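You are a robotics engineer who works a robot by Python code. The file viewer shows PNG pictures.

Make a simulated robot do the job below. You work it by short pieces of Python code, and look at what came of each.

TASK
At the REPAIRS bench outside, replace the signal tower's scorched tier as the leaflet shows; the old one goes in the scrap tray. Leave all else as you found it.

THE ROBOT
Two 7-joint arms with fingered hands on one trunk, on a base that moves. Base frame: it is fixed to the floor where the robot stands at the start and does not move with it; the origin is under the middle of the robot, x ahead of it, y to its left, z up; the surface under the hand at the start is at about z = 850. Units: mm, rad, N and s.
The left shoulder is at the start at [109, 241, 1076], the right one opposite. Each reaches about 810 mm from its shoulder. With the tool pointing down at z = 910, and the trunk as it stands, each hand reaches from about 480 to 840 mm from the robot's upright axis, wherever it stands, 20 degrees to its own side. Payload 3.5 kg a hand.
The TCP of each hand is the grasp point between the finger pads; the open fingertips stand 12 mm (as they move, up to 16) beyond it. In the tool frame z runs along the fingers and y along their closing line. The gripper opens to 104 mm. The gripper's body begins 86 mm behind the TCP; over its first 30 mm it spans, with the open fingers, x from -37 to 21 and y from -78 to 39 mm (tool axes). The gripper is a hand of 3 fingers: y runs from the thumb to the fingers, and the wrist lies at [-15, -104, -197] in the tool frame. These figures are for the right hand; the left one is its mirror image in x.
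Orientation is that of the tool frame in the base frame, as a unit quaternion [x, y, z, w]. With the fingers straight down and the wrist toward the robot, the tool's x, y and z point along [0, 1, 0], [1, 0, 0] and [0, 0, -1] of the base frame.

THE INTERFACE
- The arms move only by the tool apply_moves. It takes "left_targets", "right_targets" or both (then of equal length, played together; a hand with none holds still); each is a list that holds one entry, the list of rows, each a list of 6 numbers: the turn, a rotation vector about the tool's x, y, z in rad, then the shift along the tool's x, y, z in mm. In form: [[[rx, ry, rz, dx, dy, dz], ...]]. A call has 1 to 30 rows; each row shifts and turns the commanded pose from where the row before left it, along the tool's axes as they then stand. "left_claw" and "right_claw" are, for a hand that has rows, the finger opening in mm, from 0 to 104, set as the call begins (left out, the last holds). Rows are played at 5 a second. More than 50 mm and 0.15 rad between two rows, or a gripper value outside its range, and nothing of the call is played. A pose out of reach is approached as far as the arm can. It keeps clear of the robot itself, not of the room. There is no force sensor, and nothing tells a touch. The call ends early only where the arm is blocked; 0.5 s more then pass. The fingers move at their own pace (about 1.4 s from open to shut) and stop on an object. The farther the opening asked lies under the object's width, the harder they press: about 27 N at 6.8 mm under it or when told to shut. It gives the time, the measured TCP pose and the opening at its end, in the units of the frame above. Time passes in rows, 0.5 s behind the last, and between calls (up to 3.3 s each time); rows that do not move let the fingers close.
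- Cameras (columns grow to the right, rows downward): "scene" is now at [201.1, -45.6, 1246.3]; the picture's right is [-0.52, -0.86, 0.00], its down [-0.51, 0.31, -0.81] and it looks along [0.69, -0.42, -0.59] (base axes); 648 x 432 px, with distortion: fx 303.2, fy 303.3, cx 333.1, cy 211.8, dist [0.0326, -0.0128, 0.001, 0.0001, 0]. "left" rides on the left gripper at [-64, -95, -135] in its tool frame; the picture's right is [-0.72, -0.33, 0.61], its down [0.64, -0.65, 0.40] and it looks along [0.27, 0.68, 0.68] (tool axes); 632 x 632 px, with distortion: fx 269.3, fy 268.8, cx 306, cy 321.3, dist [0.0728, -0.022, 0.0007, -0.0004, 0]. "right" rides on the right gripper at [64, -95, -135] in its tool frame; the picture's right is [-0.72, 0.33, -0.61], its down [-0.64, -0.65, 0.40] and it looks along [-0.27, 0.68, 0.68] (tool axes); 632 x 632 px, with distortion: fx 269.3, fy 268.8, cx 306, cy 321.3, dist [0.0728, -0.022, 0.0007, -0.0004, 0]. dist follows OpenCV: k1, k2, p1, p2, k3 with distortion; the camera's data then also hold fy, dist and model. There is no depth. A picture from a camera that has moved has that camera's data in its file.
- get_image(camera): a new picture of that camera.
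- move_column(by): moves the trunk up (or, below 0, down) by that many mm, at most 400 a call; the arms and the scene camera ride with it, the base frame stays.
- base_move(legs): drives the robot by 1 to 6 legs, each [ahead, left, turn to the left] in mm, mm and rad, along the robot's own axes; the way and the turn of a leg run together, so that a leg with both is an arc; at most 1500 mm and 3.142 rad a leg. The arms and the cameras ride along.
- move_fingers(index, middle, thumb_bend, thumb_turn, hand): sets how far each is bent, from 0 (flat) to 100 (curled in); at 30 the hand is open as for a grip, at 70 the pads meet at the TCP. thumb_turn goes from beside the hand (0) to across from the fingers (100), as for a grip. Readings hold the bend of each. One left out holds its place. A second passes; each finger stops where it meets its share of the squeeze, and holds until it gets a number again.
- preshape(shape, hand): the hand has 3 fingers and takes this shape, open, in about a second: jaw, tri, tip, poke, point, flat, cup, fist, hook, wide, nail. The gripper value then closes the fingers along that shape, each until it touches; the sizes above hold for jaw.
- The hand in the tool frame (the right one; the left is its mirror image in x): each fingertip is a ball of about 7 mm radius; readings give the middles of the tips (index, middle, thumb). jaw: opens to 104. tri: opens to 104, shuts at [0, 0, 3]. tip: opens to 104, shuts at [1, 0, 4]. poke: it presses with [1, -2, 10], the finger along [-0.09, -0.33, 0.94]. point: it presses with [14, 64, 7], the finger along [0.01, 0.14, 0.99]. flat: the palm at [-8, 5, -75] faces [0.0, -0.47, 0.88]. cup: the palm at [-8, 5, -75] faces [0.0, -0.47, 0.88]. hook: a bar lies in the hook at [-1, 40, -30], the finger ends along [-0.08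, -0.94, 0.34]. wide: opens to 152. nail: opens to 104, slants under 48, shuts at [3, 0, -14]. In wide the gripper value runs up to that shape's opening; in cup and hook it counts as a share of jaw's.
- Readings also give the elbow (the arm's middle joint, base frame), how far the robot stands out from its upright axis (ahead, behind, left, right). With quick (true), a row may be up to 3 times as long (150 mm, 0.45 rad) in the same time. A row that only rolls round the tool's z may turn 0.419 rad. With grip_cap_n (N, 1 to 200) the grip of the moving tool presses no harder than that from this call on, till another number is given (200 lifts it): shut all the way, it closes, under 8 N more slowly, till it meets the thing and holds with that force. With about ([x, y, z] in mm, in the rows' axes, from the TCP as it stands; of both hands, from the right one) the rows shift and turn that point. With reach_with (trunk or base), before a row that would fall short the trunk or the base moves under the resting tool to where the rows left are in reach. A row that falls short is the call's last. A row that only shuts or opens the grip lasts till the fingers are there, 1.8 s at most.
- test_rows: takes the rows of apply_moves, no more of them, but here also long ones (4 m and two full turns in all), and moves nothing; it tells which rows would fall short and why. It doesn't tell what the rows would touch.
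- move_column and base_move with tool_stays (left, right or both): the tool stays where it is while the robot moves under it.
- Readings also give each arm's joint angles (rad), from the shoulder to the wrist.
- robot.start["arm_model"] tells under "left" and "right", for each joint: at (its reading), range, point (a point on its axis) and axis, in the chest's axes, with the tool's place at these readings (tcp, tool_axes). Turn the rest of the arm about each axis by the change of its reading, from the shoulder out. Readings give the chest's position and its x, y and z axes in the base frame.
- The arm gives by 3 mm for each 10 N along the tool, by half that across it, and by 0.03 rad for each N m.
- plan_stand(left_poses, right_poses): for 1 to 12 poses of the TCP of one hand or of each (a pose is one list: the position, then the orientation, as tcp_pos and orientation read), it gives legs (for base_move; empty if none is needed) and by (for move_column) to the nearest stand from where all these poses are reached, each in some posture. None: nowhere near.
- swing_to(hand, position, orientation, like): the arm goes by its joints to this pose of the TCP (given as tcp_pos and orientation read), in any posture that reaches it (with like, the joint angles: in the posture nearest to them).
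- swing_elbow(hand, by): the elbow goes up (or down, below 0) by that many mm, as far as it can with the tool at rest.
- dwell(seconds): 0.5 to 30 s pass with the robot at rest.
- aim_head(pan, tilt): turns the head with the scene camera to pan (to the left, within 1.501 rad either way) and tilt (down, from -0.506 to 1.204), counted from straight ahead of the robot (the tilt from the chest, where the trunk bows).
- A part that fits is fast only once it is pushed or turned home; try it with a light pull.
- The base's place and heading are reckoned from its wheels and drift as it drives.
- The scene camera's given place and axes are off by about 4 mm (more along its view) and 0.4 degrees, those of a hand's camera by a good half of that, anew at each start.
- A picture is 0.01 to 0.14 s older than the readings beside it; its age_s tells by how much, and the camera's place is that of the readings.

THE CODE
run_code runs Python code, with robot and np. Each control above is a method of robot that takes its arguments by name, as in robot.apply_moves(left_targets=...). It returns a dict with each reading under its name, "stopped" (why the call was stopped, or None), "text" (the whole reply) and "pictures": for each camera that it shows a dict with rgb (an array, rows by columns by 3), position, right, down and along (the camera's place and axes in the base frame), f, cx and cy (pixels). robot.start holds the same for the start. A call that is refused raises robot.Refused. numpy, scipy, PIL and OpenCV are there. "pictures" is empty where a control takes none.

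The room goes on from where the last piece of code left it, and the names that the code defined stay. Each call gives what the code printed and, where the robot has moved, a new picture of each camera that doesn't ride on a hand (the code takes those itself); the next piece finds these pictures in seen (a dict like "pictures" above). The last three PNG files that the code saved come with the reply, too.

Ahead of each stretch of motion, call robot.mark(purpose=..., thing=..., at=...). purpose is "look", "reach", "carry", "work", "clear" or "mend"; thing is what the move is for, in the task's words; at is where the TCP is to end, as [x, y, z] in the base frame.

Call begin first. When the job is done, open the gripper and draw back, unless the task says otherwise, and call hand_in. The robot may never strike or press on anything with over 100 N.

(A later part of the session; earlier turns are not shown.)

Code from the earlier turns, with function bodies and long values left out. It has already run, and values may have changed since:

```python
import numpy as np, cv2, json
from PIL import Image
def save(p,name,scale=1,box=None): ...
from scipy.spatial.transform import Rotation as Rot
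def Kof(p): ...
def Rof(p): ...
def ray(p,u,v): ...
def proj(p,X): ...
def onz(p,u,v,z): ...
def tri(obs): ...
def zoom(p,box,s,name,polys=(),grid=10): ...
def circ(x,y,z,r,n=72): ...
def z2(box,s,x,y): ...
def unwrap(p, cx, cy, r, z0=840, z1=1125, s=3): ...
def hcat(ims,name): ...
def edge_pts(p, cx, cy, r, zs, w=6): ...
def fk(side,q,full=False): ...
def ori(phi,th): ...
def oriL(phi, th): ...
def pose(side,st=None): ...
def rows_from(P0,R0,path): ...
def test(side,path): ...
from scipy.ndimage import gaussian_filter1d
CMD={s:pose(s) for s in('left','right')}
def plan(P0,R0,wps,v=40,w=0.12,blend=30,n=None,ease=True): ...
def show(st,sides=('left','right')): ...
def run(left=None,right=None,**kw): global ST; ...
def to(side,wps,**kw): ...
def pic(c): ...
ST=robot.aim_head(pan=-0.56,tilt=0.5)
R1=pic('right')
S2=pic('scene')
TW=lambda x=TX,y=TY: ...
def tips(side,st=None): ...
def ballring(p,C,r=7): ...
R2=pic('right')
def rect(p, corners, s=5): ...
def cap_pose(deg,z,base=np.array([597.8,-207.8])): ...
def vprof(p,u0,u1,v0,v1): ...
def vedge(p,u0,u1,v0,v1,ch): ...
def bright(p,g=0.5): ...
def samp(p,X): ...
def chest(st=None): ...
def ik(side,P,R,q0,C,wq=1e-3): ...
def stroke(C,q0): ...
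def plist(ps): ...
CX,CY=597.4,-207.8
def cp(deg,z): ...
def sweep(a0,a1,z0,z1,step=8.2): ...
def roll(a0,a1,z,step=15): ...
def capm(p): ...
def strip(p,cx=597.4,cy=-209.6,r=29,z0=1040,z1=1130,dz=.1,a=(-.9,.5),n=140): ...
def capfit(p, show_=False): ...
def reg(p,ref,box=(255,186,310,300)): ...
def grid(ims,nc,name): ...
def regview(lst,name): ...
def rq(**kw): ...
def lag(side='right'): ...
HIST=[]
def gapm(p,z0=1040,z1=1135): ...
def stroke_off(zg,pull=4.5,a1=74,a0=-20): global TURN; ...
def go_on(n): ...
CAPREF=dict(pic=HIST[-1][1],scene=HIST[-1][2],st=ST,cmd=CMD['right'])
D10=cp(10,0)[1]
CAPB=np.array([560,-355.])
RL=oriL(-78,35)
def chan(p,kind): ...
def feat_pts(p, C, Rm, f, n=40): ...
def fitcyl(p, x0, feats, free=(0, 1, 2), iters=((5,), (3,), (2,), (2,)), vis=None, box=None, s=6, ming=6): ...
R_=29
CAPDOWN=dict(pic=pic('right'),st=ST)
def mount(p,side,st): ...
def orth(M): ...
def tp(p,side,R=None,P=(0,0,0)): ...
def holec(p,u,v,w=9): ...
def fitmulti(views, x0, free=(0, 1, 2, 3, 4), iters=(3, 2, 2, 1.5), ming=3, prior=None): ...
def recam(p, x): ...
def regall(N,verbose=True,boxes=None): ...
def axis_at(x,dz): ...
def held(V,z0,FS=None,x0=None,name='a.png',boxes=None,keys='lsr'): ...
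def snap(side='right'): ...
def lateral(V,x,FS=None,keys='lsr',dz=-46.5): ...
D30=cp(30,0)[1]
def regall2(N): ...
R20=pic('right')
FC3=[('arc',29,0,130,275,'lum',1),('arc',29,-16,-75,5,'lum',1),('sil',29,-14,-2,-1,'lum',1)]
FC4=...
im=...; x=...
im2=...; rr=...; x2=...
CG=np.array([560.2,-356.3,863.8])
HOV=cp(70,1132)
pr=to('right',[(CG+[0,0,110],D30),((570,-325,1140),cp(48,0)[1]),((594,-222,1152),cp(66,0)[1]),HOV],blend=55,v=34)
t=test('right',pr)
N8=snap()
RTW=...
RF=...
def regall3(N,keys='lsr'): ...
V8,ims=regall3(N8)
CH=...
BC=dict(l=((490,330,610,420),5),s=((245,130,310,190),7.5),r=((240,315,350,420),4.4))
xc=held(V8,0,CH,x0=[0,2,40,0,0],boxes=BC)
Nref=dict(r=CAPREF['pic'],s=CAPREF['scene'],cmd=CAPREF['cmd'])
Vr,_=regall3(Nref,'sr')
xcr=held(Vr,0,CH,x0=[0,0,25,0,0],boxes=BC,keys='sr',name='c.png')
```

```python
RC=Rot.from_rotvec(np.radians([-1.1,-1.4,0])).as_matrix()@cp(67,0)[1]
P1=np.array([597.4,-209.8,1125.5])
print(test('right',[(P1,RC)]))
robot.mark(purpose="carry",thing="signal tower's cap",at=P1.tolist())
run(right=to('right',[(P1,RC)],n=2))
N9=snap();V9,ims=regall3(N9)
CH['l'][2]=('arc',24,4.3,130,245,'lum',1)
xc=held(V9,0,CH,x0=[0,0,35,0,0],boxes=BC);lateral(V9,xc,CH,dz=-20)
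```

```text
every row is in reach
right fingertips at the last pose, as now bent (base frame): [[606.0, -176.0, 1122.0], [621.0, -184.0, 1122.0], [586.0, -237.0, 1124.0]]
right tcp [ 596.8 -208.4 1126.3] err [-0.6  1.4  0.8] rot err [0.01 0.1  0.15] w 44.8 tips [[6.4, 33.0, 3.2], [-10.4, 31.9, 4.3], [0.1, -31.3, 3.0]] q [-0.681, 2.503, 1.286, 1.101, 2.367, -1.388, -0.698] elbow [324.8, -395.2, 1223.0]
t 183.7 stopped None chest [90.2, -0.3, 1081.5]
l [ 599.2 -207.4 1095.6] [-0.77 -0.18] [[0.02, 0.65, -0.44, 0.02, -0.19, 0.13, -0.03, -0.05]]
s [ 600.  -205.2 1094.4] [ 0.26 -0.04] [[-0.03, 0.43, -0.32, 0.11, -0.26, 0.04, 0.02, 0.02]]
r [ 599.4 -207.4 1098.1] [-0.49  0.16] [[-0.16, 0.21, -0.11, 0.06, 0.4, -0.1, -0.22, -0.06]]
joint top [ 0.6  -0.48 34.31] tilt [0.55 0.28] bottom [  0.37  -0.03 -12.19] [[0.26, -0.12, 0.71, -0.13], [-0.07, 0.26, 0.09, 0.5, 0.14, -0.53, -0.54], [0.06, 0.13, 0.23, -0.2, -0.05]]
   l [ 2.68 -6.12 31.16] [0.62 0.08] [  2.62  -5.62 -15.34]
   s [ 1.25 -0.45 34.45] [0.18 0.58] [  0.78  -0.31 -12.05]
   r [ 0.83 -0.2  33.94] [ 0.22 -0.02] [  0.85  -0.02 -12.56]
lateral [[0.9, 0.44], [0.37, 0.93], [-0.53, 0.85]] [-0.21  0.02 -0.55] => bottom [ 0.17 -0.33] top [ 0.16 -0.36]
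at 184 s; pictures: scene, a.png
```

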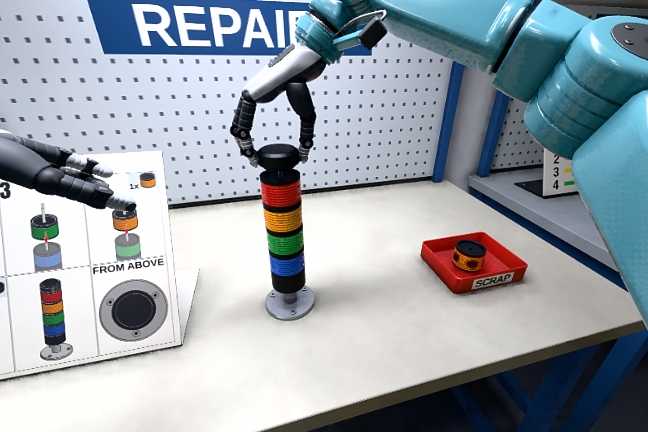

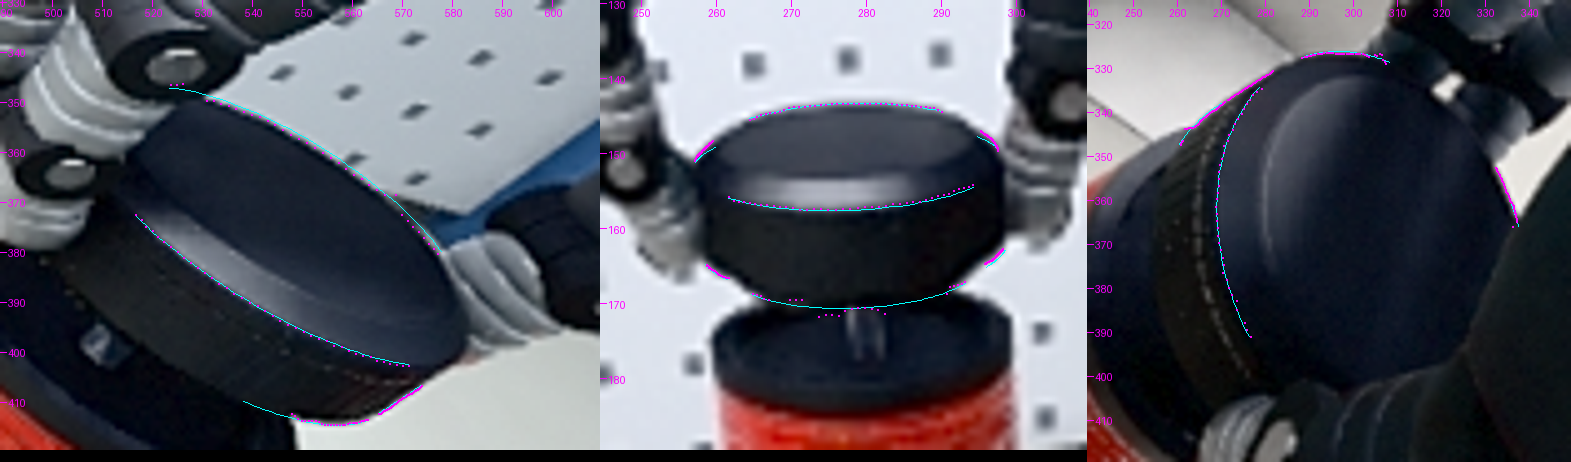

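```python
XC=np.array([597.3,-209.6])
robot.mark(purpose="carry",thing="signal tower's cap",at=[*XC,1109.5])
run(right=[(np.array([*XC,z]),RC) for z in(1123.5,1121,1118.5,1116.5)])
assert lag()[0][2]<3
run(right=[(np.array([*XC,z]),RC) for z in(1114,1111.5,1109.5)])
N10=snap();V10,ims=regall3(N10)
xc=held(V10,0,CH,x0=[0,0,21,0,0],boxes=dict(l=((480,340,600,430),5),s=((245,140,310,200),7.5),r=((230,315,350,420),4.4)));print(gapm(N10['r'])[0])
```

```text
right tcp [ 596.4 -208.6 1117.5] err [-0.9  1.   1. ] rot err [0.01 0.1  0.15] w 44.8 tips [[6.4, 33.0, 3.2], [-10.4, 31.9, 4.3], [0.1, -31.3, 3.0]] q [-0.689, 2.489, 1.281, 1.131, 2.361, -1.367, -0.695] elbow [319.8, -404.9, 1220.7]
t 184.8 stopped None chest [90.1, -0.3, 1081.5]
right tcp [ 596.2 -209.3 1112.6] err [-1.1  0.3  3.1] rot err [0.13 0.08 0.27] w 44.7 tips [[6.4, 33.0, 3.2], [-10.4, 31.9, 4.3], [0.2, -32.2, 2.4]] q [-0.696, 2.477, 1.278, 1.154, 2.358, -1.349, -0.693] elbow [319.7, -402.5, 1217.8]
t 185.9 stopped None chest [89.4, -0.6, 1081.8]
l [ 599.6 -206.9 1097.2] [-1.01 -0.18] [[0.01, 0.67, -0.38, 0.04, -0.2, 0.12, 0.03, -0.04]]
s [ 599.3 -205.  1094.8] [ 0.21 -0.17] [[-0.03, 0.42, -0.34, 0.12, -0.29, 0.07, 0.03, 0.01]]
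r [ 600.1 -207.2 1096.3] [-0.61  0.22] [[-0.2, 0.22, -0.12, 0.12, 0.22, -0.06, -0.22, -0.08]]
joint top [-0.28 -0.66 19.88] tilt [1.75 0.78] bottom [ -0.91   0.77 -26.59] [[0.18, -0.31, 0.19, -0.04], [-0.28, 0.25, -1.09, -0.83, -1.1, -0.55, -0.24], [-0.14, 0.12, 0.14, -0.08, 0.05]]
   l [-0.1  -1.6  19.31] [1.97 0.61] [ -0.59  -0.   -27.16]
   s [-29.19  11.15  30.61] [1.09 3.37] [-31.93  12.03 -15.8 ]
   r [-3.62 -3.91 25.01] [-0.58  2.06] [ -5.29  -4.38 -21.46]
[ 20.55 -32.21 -41.91   2.64]
at 186 s; pictures: scene, a.png
```

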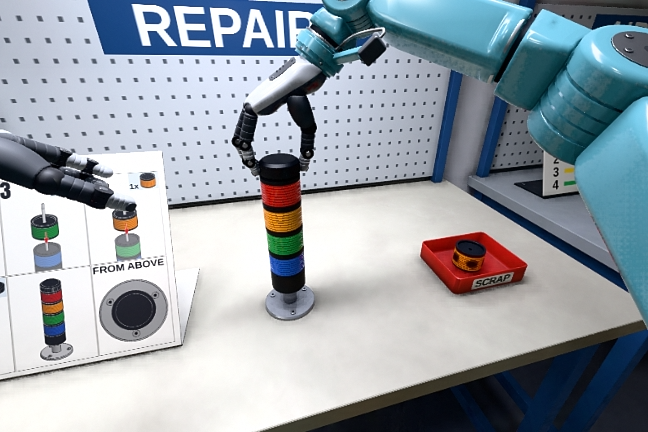

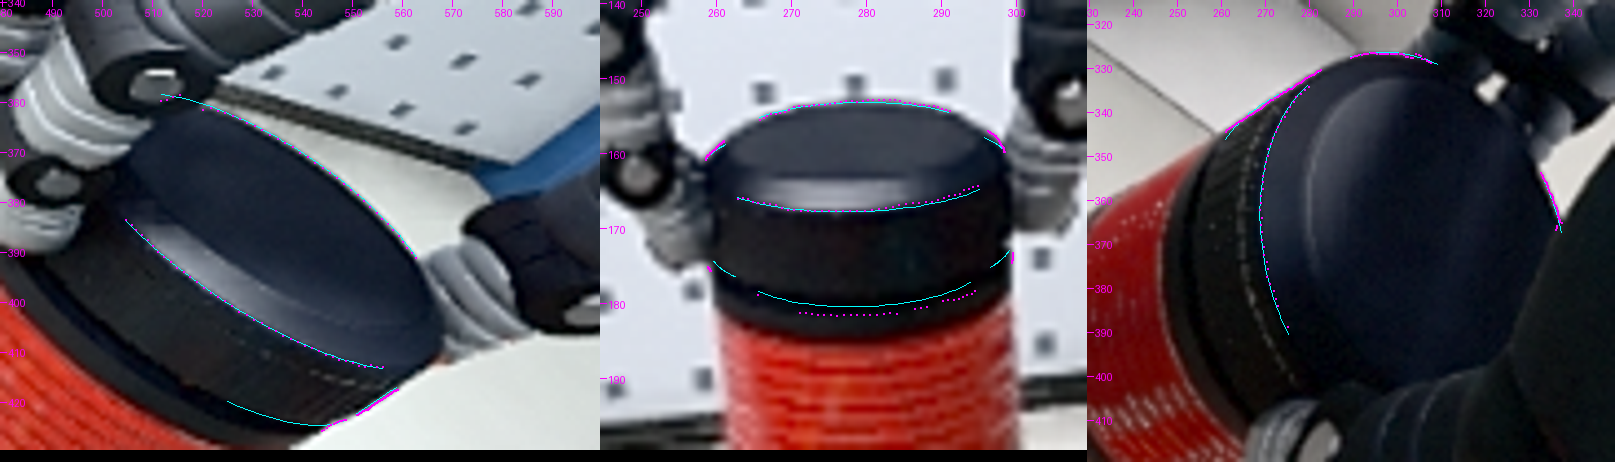

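```python
AX=np.array([CX,CY]);d0=XC-AX
def first(a,z):
    Rz=Rot.from_euler('z',a-67,degrees=True).as_matrix();return (np.array([*(AX+Rz[:2,:2]@d0),z]),Rz@RC)
path=[first(a,1109.5) for a in np.r_[63,np.linspace(56,-14,10),-18]]
t=test('right',path);print(t)
robot.mark(purpose="work",thing="signal tower's cap",at=path[-1][0].round(1).tolist())
run(right=path);TON=85
def gap2(p):
    cc,Z,A=strip(p,a=(-.6,.1),n=70,z1=1135)
    def peak(g,Z,z0,z1):
        m=np.where((Z>z0)&(Z<z1))[0];i=g[m].argmax();w=np.clip(g[m]-(g[m].max()+np.median(g[m]))/2,0,None);w[np.abs(np.arange(len(m))-i)>20]=0;return (Z[m]*w).sum()/max(w.sum(),1e-9)
    gr=-np.gradient(gaussian_filter1d(cc[...,0],5,axis=0),axis=0)
    zr=np.array([peak(gr[:,j],Z,1084,1104) for j in range(len(A))])
    pr=np.polyfit(A,zr,1);ok=np.abs(zr-np.polyval(pr,A))<np.percentile(np.abs(zr-np.polyval(pr,A)),75);pr=np.polyfit(A[ok],zr[ok],1);zs=np.polyval(pr,A)
    zz=np.arange(-50,35,.1);al=np.stack([np.stack([np.interp(zz+zs[j],Z,cc[:,j,k]) for k in range(3)],-1) for j in range(len(A))],1)
    prof=al.mean(1);zs_=peak(np.gradient(gaussian_filter1d(prof[:,2],4)),zz,20,30)
    return round(zs_,2),Image.fromarray((255*np.clip(al[::-1][:450]/160,0,1)**.6).astype(np.uint8)).resize((130,900))
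print([gap2(p)[0] for p in(R1,R2,HIST[0][0],HIST[4][0],HIST[7][0],HIST[9][0])])
ON=[pic('right')];print(gap2(ON[-1])[0])
def stroke_on(zg,press=2.5,a1=74,a0=-20):
    global TON
    cur=CMD['right']
    rq(right=[cur,cp(a0+7,zg)]+roll(a0+7,a1,zg,21),right_claw=66)
    o=lag()
    rq(right=[cp(a1,zg),cp(a1-5,zg-press)]+roll(a1-5,a0,zg-press,18),right_claw=0);TON+=a1-a0
    p=pic('right');ON.append(p)
    print(TON,'open',o,'end',lag(),gap2(p)[0])
for i in range(2): stroke_on(1110-TON/360)
hcat([gap2(p)[1] for p in [R2,HIST[9][0]]+ON],'a.png')
```

```text
every row is in reach
right fingertips at the last pose, as now bent (base frame): [[629.0, -213.0, 1103.0], [623.0, -228.0, 1104.0], [566.0, -198.0, 1105.0]]
right tcp [ 595.4 -207.2 1111.1] err [-0.2  0.7  1.6] rot err [-0.26 -0.12  0.28] w 44.7 tips [[6.4, 33.0, 3.2], [-10.4, 31.9, 4.3], [0.4, -31.3, 3.1]] q [-0.538, 2.56, 1.21, 1.555, 1.599, -1.478, 1.182] elbow [305.1, -383.3, 1257.9]
t 188.7 stopped None chest [87.8, -0.2, 1083.6]
[np.float64(23.23), np.float64(23.03), np.float64(24.27), np.float64(25.52), np.float64(25.87), np.float64(26.83)]
27.33
179 open (array([-1.1,  0.4,  0.8]), array([-0.1 ,  0.13,  0.37]), 67.3) end (array([-1.4,  1. ,  2.2]), array([-0.06, -0.32,  0.05]), 44.7) 26.86
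273 open (array([-0.9,  0.7,  0.3]), array([-0.1 ,  0.13,  0.37]), 65.0) end (array([0.3, 0.4, 1.8]), array([ 0.19,  0.13, -0.36]), 44.7) 27.0
at 199 s; pictures: scene, a.png
```

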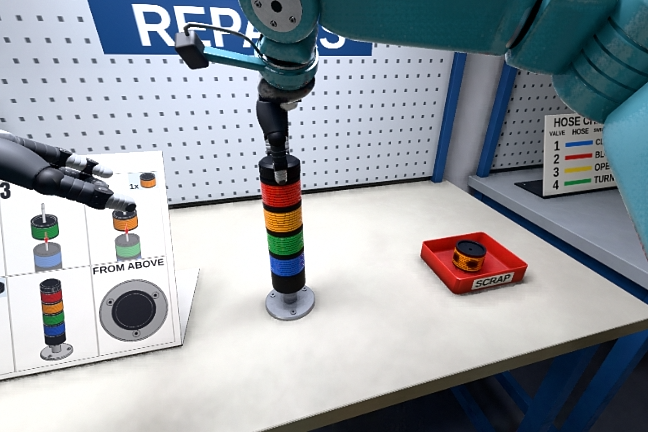

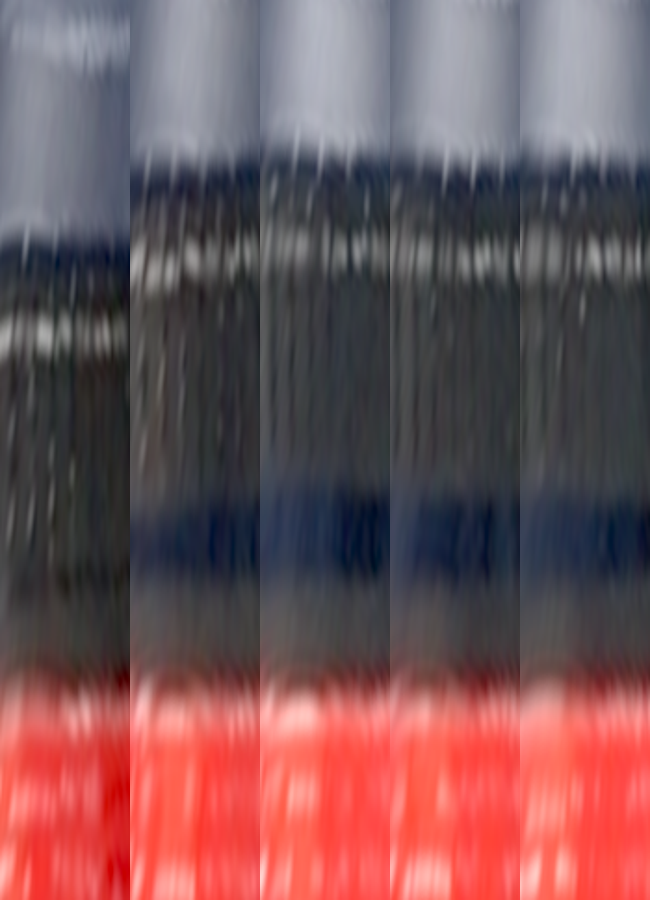

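```python
robot.mark(purpose="work",thing="signal tower's cap",at=[CX,CY,1106])
for i in range(4):
    stroke_on(1110.3-TON/360)
    if lag()[1][2]>.8: break
hcat([gap2(p)[1] for p in [R2]+ON],'a.png')
```

```text
367 open (array([-0.3,  0.9,  1.2]), array([ 0.23, -0.03,  0.26]), 66.3) end (array([-0.1,  1.5,  2.2]), array([ 0.36, -0.31,  0.05]), 44.9) 26.38
461 open (array([-0.7,  2.1,  1.2]), array([-0.  , -0.  ,  0.37]), 66.5) end (array([-0.8,  0.9,  2.3]), array([-0.03, -0.16,  0.05]), 44.4) 26.35
555 open (array([-0.4,  0.6,  0.7]), array([0.27, 0.31, 0.37]), 66.7) end (array([-1.1, -0.6,  2.1]), array([ 0.07, -0.09, -0.2 ]), 44.2) 26.09
649 open (array([-1.1, -0.2,  0.2]), array([0.37, 0.18, 0.49]), 65.7) end (array([-0.2,  0.5,  2.2]), array([ 0.07, -0.09, -0.2 ]), 44.2) 25.72
at 222 s; pictures: scene, a.png
```

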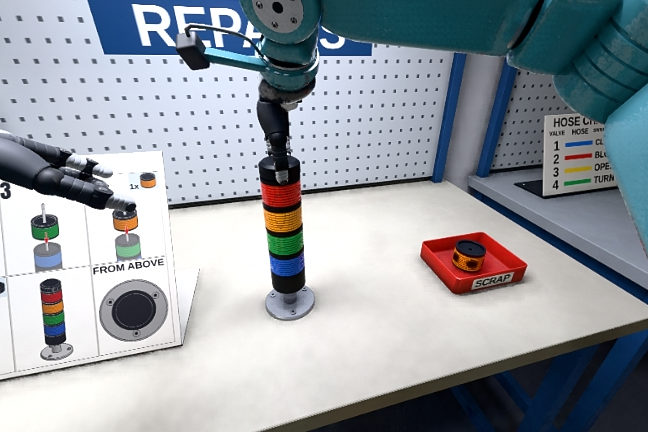

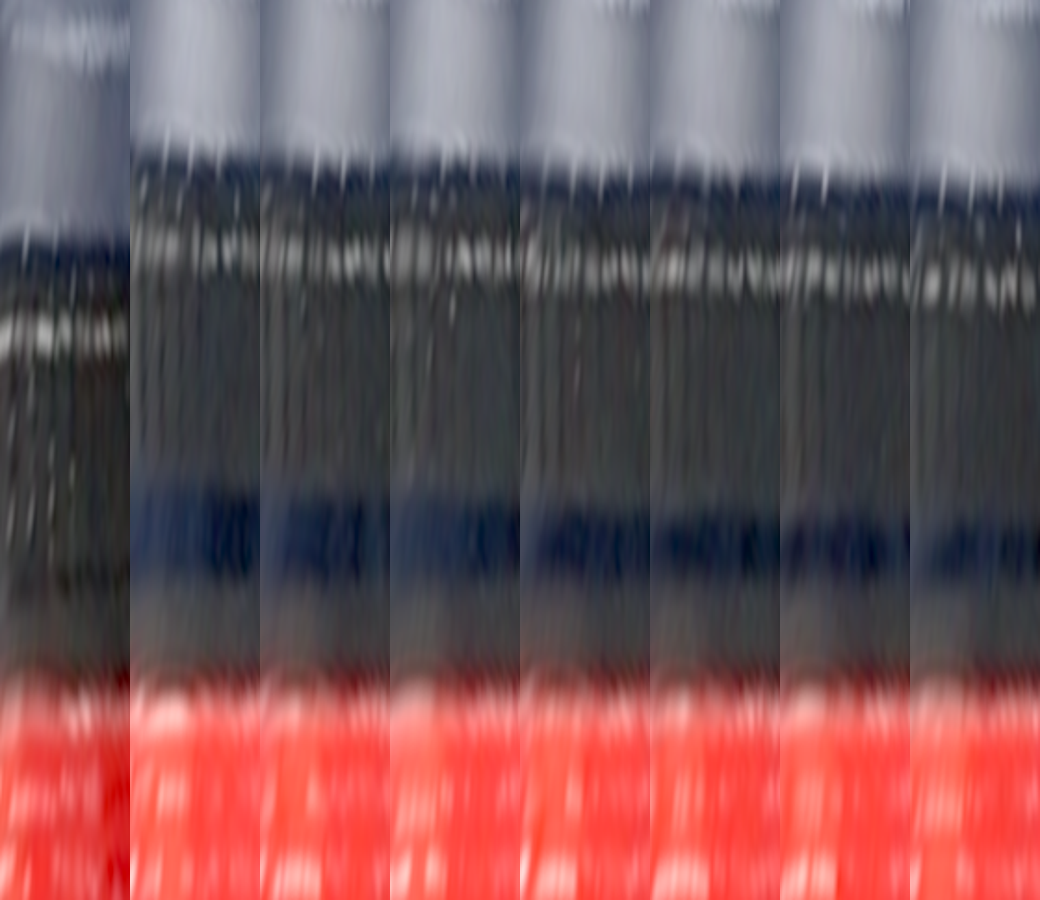

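```python
robot.mark(purpose="work",thing="signal tower's cap",at=[CX,CY,1104.5])
for i in range(6):
    stroke_on(1110.4-TON/360,press=2)
    if lag()[1][2]>.7: break
hcat([gap2(p)[1] for p in [R2]+ON[-7:]],'a.png')
```

```text
743 open (array([0.3, 0.6, 1.3]), array([0.49, 0.16, 0.26]), 66.6) end (array([-0.2, -0.1,  1.9]), array([-0.31, -0.36, -0.2 ]), 43.7) 25.62
837 open (array([-0.9,  0.8,  0.9]), array([0.26, 0.2 , 0.13]), 66.6) end (array([-1.2,  0.8,  2.1]), array([-0.12, -0.23, -0.36]), 44.7) 25.03
931 open (array([-0.4,  0.3, -0.3]), array([ 0.24,  0.08, -0.21]), 66.4) end (array([-1.5, -0.7,  1.8]), array([ 0.26, -0.38, -0.11]), 44.6) 24.73
1025 open (array([-1.8,  0.3, -0.3]), array([ 0.24,  0.08, -0.21]), 66.4) end (array([0.3, 1.3, 1.5]), array([-0.  ,  0.  , -0.36]), 44.7) 24.66
1119 open (array([0.3, 0.6, 1.6]), array([ 0.08, -0.24,  0.13]), 67.4) end (array([ 0.3, -0.4,  2.2]), array([ 0.01, -0.41, -0.27]), 43.8) 24.36
1213 open (array([-1.6,  0.7,  0.9]), array([ 0.26,  0.2 , -0.1 ]), 65.8) end (array([-0.3,  0.6,  1.5]), array([ 0.13, -0.19, -0.36]), 44.4) 24.44
at 255 s; pictures: scene, a.png
```

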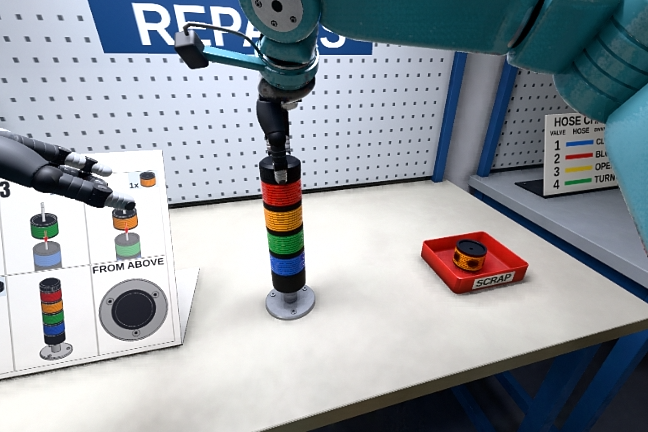

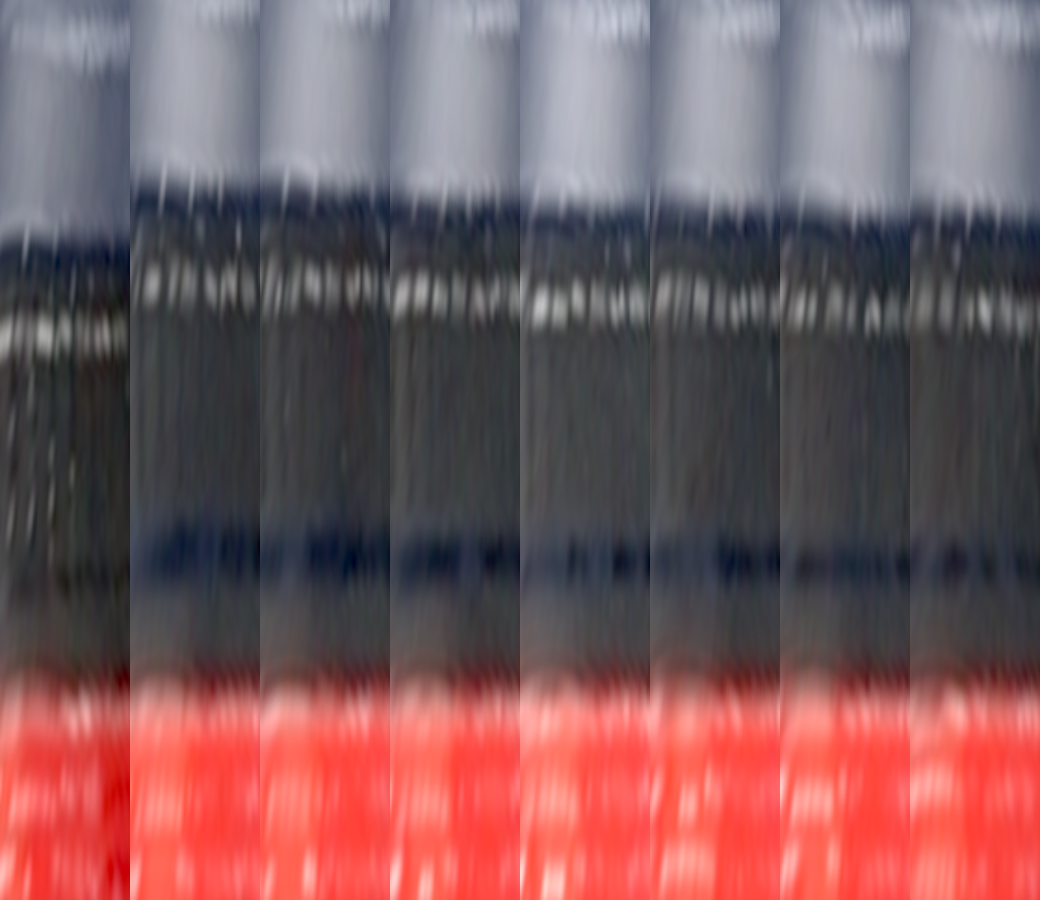

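```python
def stroke_seg(zg,press=1.5,a1=74,a0=-20,nseg=3):
    global TON,ANG
    cur=CMD['right']
    rq(right=[cur,cp(a0+7,zg)]+roll(a0+7,a1,zg,21),right_claw=66)
    print('open',lag())
    ed=np.linspace(a1,a0,nseg+1)
    for i in range(nseg):
        if i==0: rq(right=[cp(a1,zg),cp(a1-5,zg-press)]+roll(a1-5,ed[1],zg-press,14),right_claw=0,grip_cap_n=20)
        else: rq(right=roll(ed[i],ed[i+1],zg-press,14))
        TON+=ed[i]-ed[i+1];ANG=ed[i+1]
        print(round(TON),round(ANG),lag(),ST['right_fingertips'])
        if lag()[1][2]>.8: break
    p=pic('right');ON.append(p);print(gap2(p)[0]);return lag()[1][2]>.8
robot.mark(purpose="work",thing="signal tower's cap",at=[CX,CY,1105])
done=stroke_seg(1107,nseg=1)
if not done: done=stroke_seg(1106.8,nseg=2)
hcat([gap2(p)[1] for p in [R2]+ON[-4:]],'a.png')
```

```text
open (array([0.2, 0.9, 0.4]), array([ 0.36,  0.07, -0.21]), 67.1)
1307 -20 (array([ 0.7, -0.4,  1. ]), array([ 0.16, -0.03, -0.36]), 48.0) [[6.1, 31.8, 4.4], [-10.9, 29.8, 1.6], [-1.1, -33.6, 3.1]]
22.56
open (array([-0.7,  0.1,  1. ]), array([0.47, 0.05, 0.13]), 65.5)
1354 27 (array([ 0.3, -0.3,  1.6]), array([ 0.23, -0.28, -0.18]), 45.8) [[6.9, 30.8, 3.8], [-11.2, 29.9, 3.6], [-0.1, -32.8, 3.2]]
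1401 -20 (array([-0.4, -1.7,  1.7]), array([-0.09, -0.07, -0.36]), 45.5) [[6.9, 30.8, 3.8], [-11.2, 29.9, 3.6], [-0.1, -32.8, 3.2]]
22.84
at 268 s; pictures: scene, a.png
```

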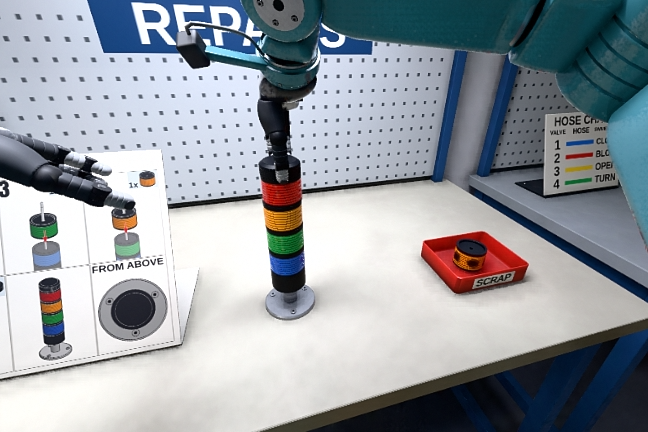

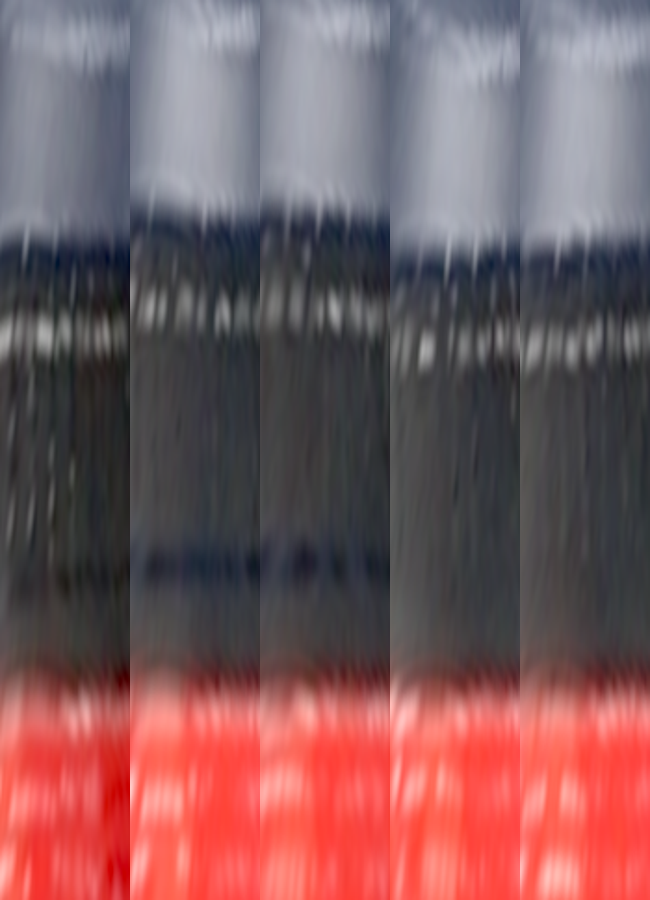

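```python
robot.mark(purpose="work",thing="signal tower's cap",at=[CX,CY,1105])
done=stroke_seg(1106.6,nseg=3)
hcat([gap2(p)[1] for p in [R2]+ON[-4:]],'a.png')
```

```text
open (array([-0.6,  0.5,  1.1]), array([0.13, 0.1 , 0.13]), 67.7)
1432 43 (array([1.3, 0.4, 0.6]), array([-0.1 ,  0.05, -0.06]), 47.5) [[6.1, 30.8, 3.5], [-12.2, 30.1, 3.9], [-0.7, -34.0, 3.0]]
1464 11 (array([1.5, 0.2, 0.7]), array([-0.02,  0.16, -0.14]), 46.9) [[6.1, 30.8, 3.5], [-12.2, 30.1, 3.9], [-1.2, -33.8, 3.4]]
1495 -20 (array([ 0.4, -1.6,  2.8]), array([-0.12, -0.23, -0.62]), 41.6) [[7.2, 28.3, 2.9], [-10.7, 27.3, 3.7], [-3.8, -31.2, 2.7]]
22.22
at 275 s; pictures: scene, a.png
```

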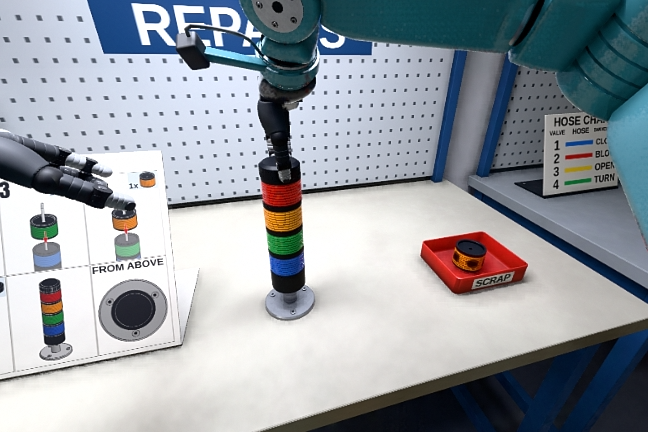

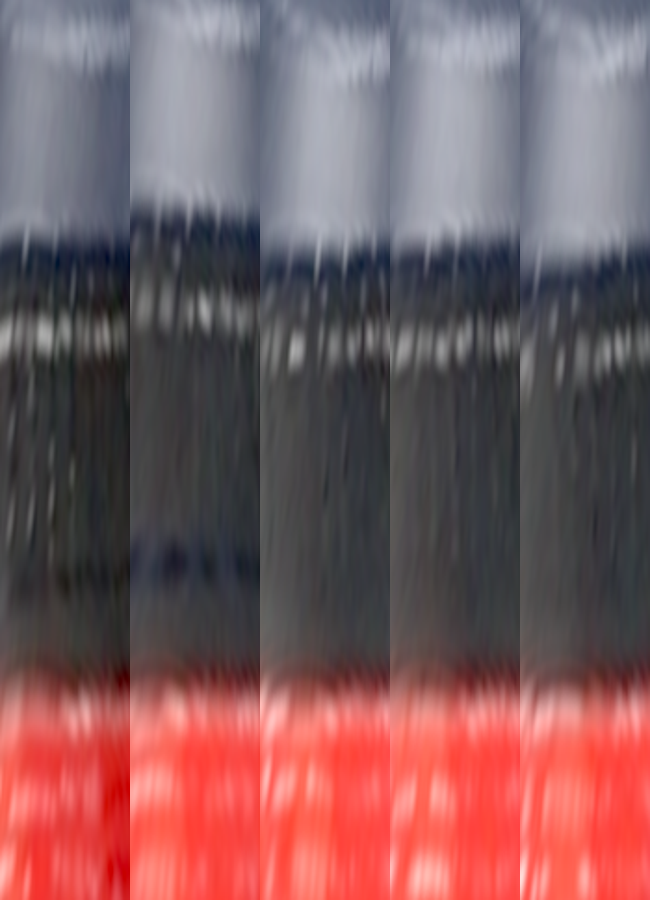

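```python
show(ST,['right']);Q=snap()
hcat([zoom(bright(p,.6),(235,300,350,460),4.5,None) for p in(ON[-2],ON[-1],Q['r'])],'a.png')
hcat([zoom(bright(Q['l'],.7),(440,330,600,470),5,None),zoom(bright(Q['s'],.7),(245,135,325,230),7,None)],'b.png')
```

```text
right tcp [ 597.8 -209.4 1107.9] err [ 0.4 -1.6  2.8] rot err [-0.12 -0.23 -0.62] w 41.6 tips [[7.2, 28.3, 2.9], [-10.7, 27.3, 3.7], [-3.8, -31.2, 2.7]] q [-0.494, 2.566, 1.143, 1.573, 1.621, -1.436, 1.248] elbow [301.4, -382.7, 1265.3]
t 274.9 stopped None chest [88.3, -1.0, 1080.6]
at 275 s; pictures: a.png, b.png
```

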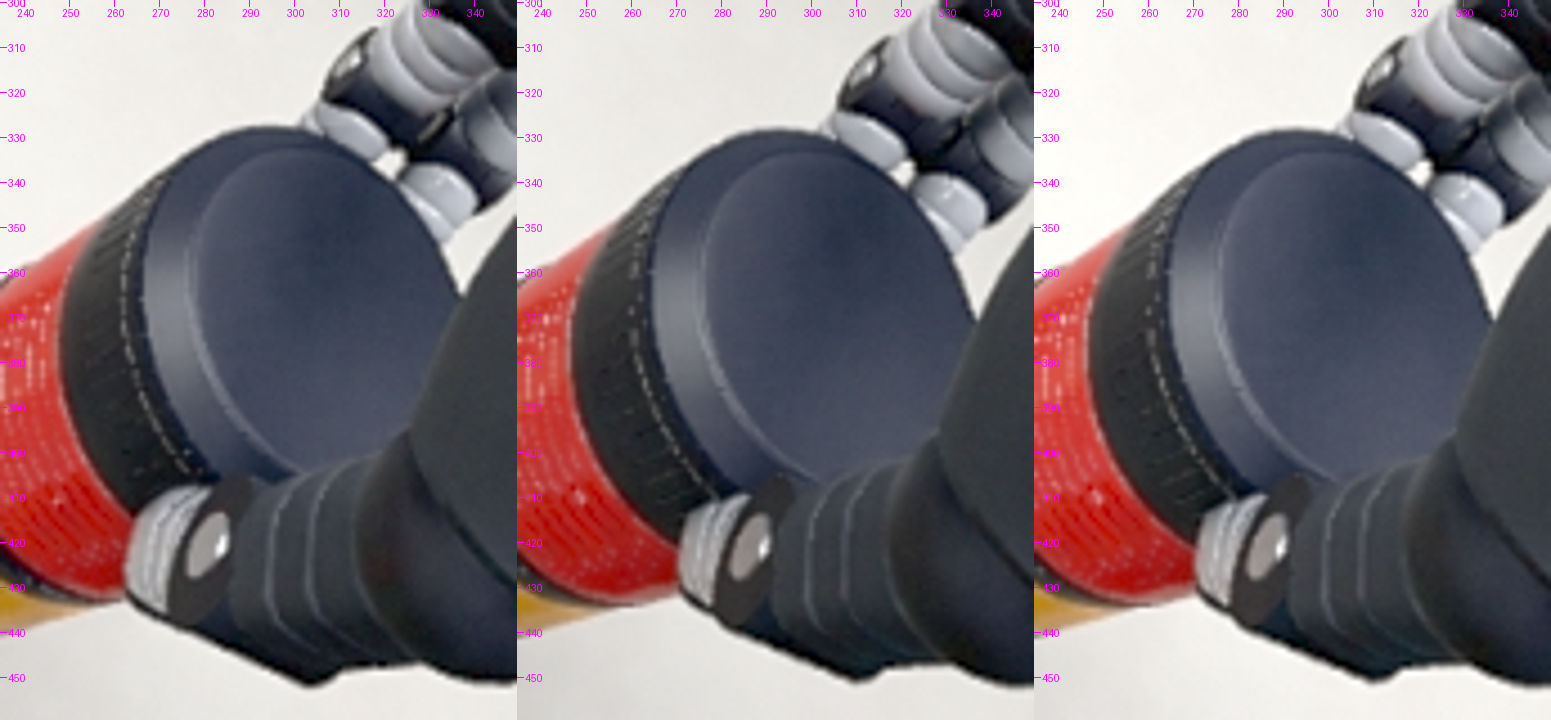

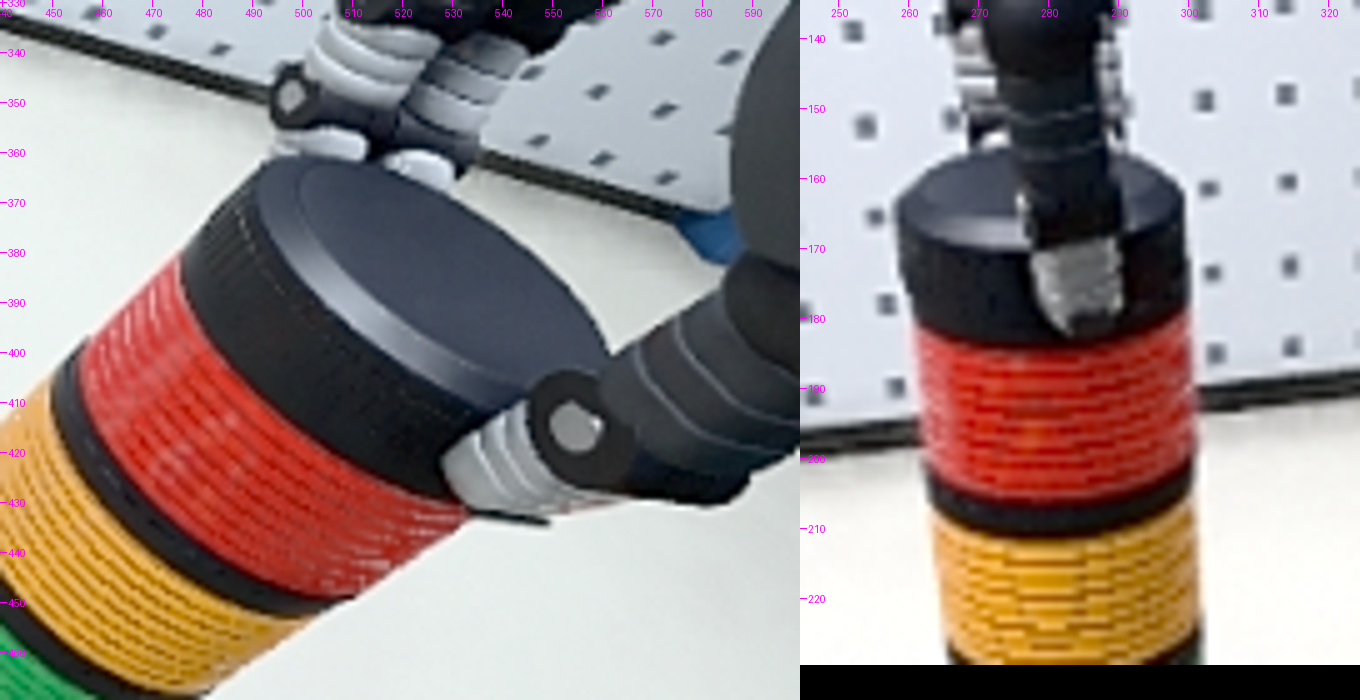

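```python
robot.mark(purpose="work",thing="signal tower's cap",at=[CX,CY,1106])
rq(right=[CMD['right'],cp(-13,1106.5)]+roll(-13,30,1106.5,21),right_claw=66);print(lag())
rq(right=[cp(30,1106.5)],right_claw=0,grip_cap_n=200);print(lag(),ST['right_fingertips']);T0=pic('right')
rq(right=[cp(a,1106) for a in(27,23,19,16)]);print(lag(),ST['right_fingertips']);T1=pic('right')
hcat([zoom(bright(p,.6),(235,300,350,460),5.5,None) for p in(T0,T1)],'a.png');print(gap2(T0)[0],gap2(T1)[0])
```

```text
(array([-1.4, -0.3,  1.2]), array([ 0.04, -0.16, -0.  ]), 64.2)
(array([-1.6,  0. ,  0.8]), array([-0.06, -0.1 , -0.26]), 50.5) [[5.6, 31.7, 4.0], [-10.9, 31.5, 4.4], [-0.2, -33.6, 2.9]]
(array([-2.6,  5.3,  2.6]), array([ 0.18, -0.14,  0.42]), 39.8) [[6.3, 27.7, 2.5], [-12.0, 28.9, 3.2], [3.3, -28.0, 2.8]]
23.21 23.04
at 280 s; pictures: scene, a.png
```

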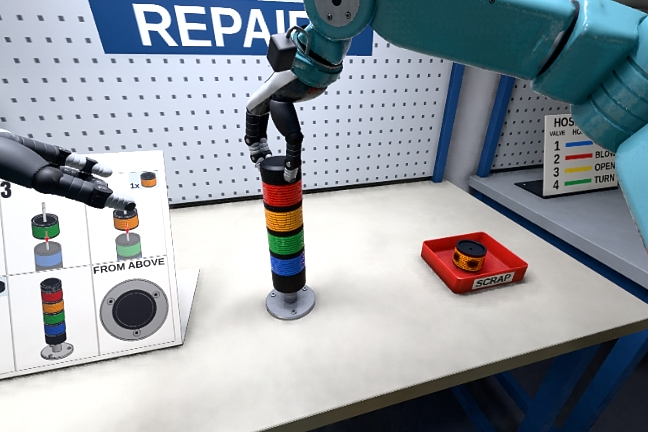

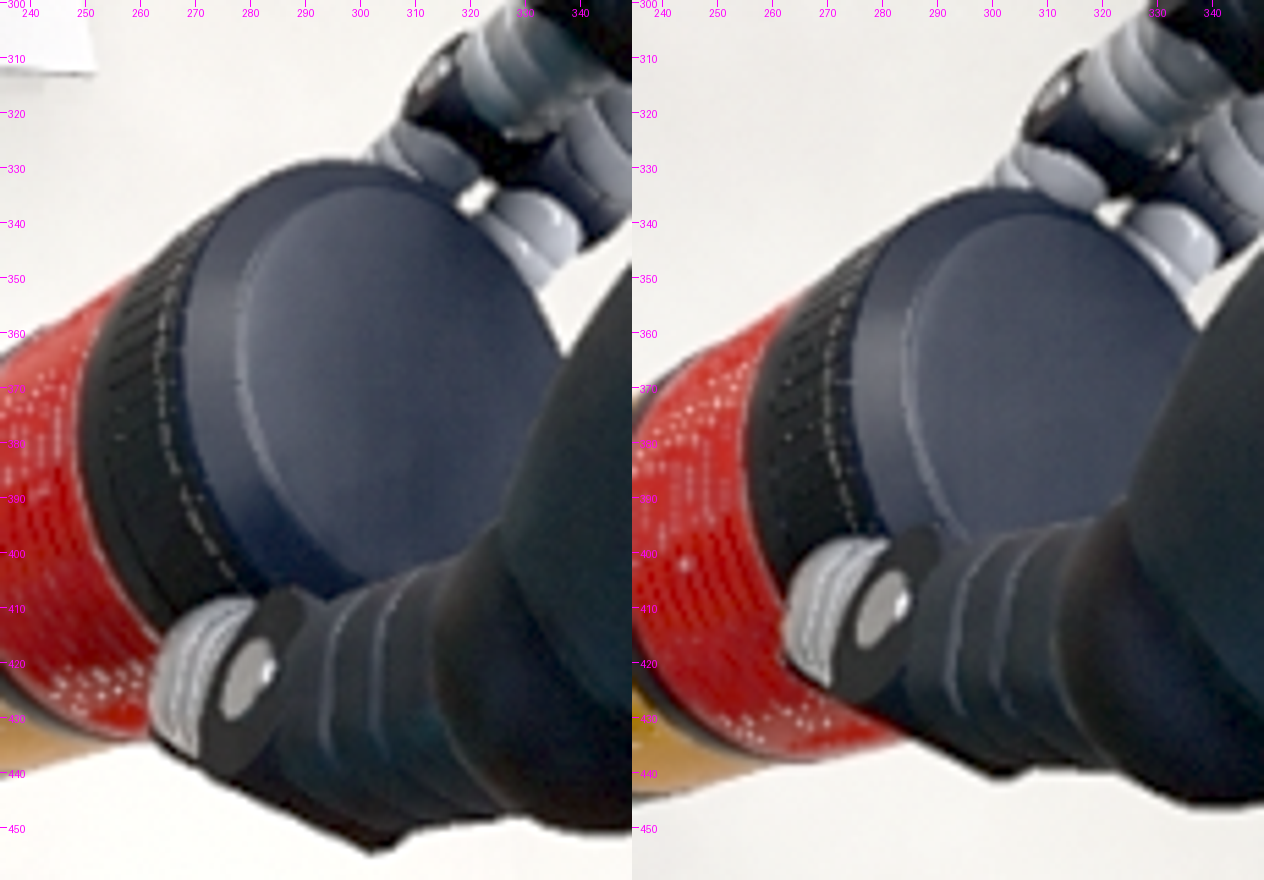

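```python
Rq=cp(16,0)[1];Pm=pose('right')[0]
robot.mark(purpose="work",thing="signal tower's cap",at=[595.6,-204,1113])
rq(right=[(np.array([596.3,-205.5,1108.5]),Rq),(np.array([595.6,-204,1111]),Rq),(np.array([595.6,-204,1113]),Rq)]);print(lag(),ST['right_tcp_pos'],ST['right_fingertips'])
T2=pic('right');S20=pic('scene');print(gap2(T2)[0])
regview([('start',S2),('now',S20)],'a.png')
```

```text
(array([-1.5,  0.7, -2.5]), array([-0.11,  0.23,  0.01]), 37.7) [594.1, -203.3, 1110.5] [[7.0, 28.7, 3.5], [-12.8, 30.1, 3.6], [3.0, -27.1, 4.0]]
23.2
at 281 s; pictures: scene, a.png
```

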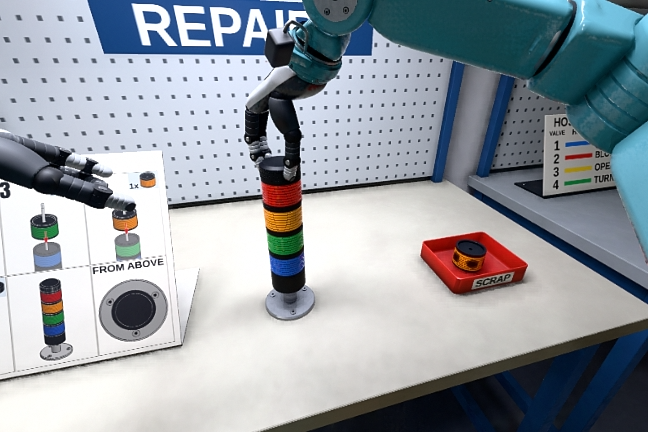

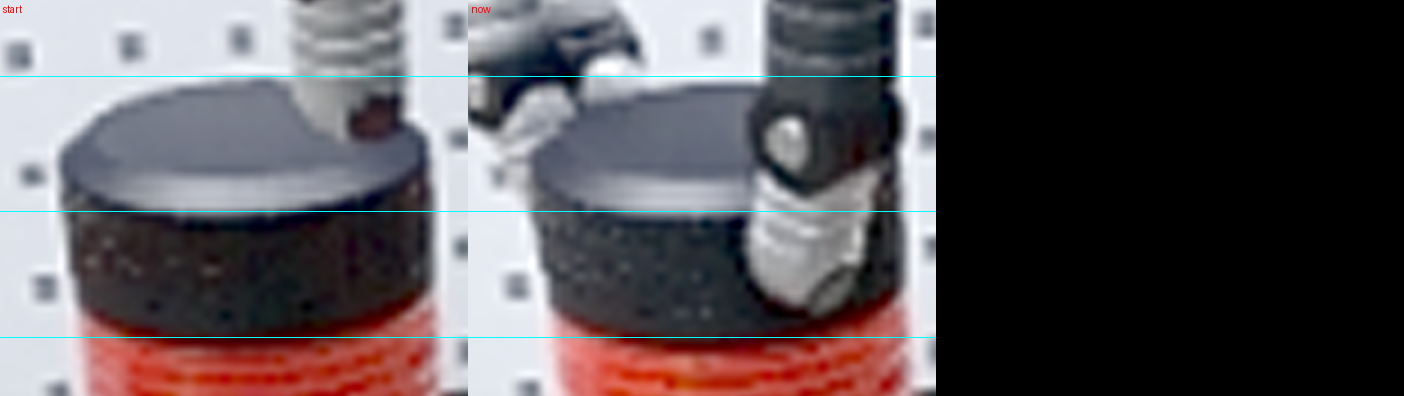

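```python
END=np.array([500,-350,1190.])
robot.mark(purpose="clear",thing="signal tower's cap",at=END.tolist())
rq(right=[CMD['right']],right_claw=90);print(lag())
assert ST['right_width']>75
pr=to('right',[((595,-206,1168),Rq),(END,Rq)],blend=25,v=32)
pl=to('left',[((510,70,1180),RL)],n=len(pr))
t=robot.test_rows(left_targets=[rows_from(*CMD['left'],pl)],right_targets=[rows_from(*CMD['right'],pr)])['text'];print(t)
assert 'every row' in t
run(left=pl,right=pr)
F=snap()
hcat([zoom(bright(S2,.8),(245,140,330,330),5,None),zoom(bright(F['s'],.8),(245,140,330,330),5,None),zoom(F['s'],(400,210,550,310),4,None)],'a.png')
zoom(F['r'],(0,100,420,632),2,'b.png',grid=50)
Image.fromarray(np.abs(F['s']['rgb'].astype(int)-S2['rgb']).clip(0,255).astype(np.uint8)).resize((1296,864)).save('c.png')
```

```text
(array([-0.1,  0. ,  0.4]), array([-0.  , -0.  , -0.15]), 93.0)
every row is in reach
left fingertips at the last pose, as now bent (base frame): [[557.0, 73.0, 1184.0], [555.0, 82.0, 1170.0], [463.0, 57.0, 1180.0]]
right fingertips at the last pose, as now bent (base frame): [[549.0, -329.0, 1187.0], [553.0, -346.0, 1186.0], [448.0, -364.0, 1188.0]]
left tcp [ 510.3   70.5 1181. ] err [0.3 0.5 1. ] rot err [-0.05  0.27  0.12] w 81.0 tips [[-6.5, 46.8, 3.5], [11.1, 47.3, 4.2], [-0.6, -47.6, 2.8]] q [2.321, 0.904, -1.354, 2.11, 1.438, -1.072, 1.972] elbow [292.1, 458.3, 1179.0]
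right tcp [ 498.4 -349.3 1191.2] err [-1.6  0.7  1.2] rot err [ 0.16  0.02 -0.15] w 92.4 tips [[6.0, 51.8, 3.6], [-10.5, 51.9, 5.5], [0.7, -52.5, 2.5]] q [-0.312, 2.073, 1.318, 1.545, 1.897, -1.58, 0.244] elbow [207.9, -493.0, 1212.3]
t 284.5 stopped None chest [91.5, 0.5, 1078.3]
at 284 s; pictures: scene, a.png, b.png, c.png
```

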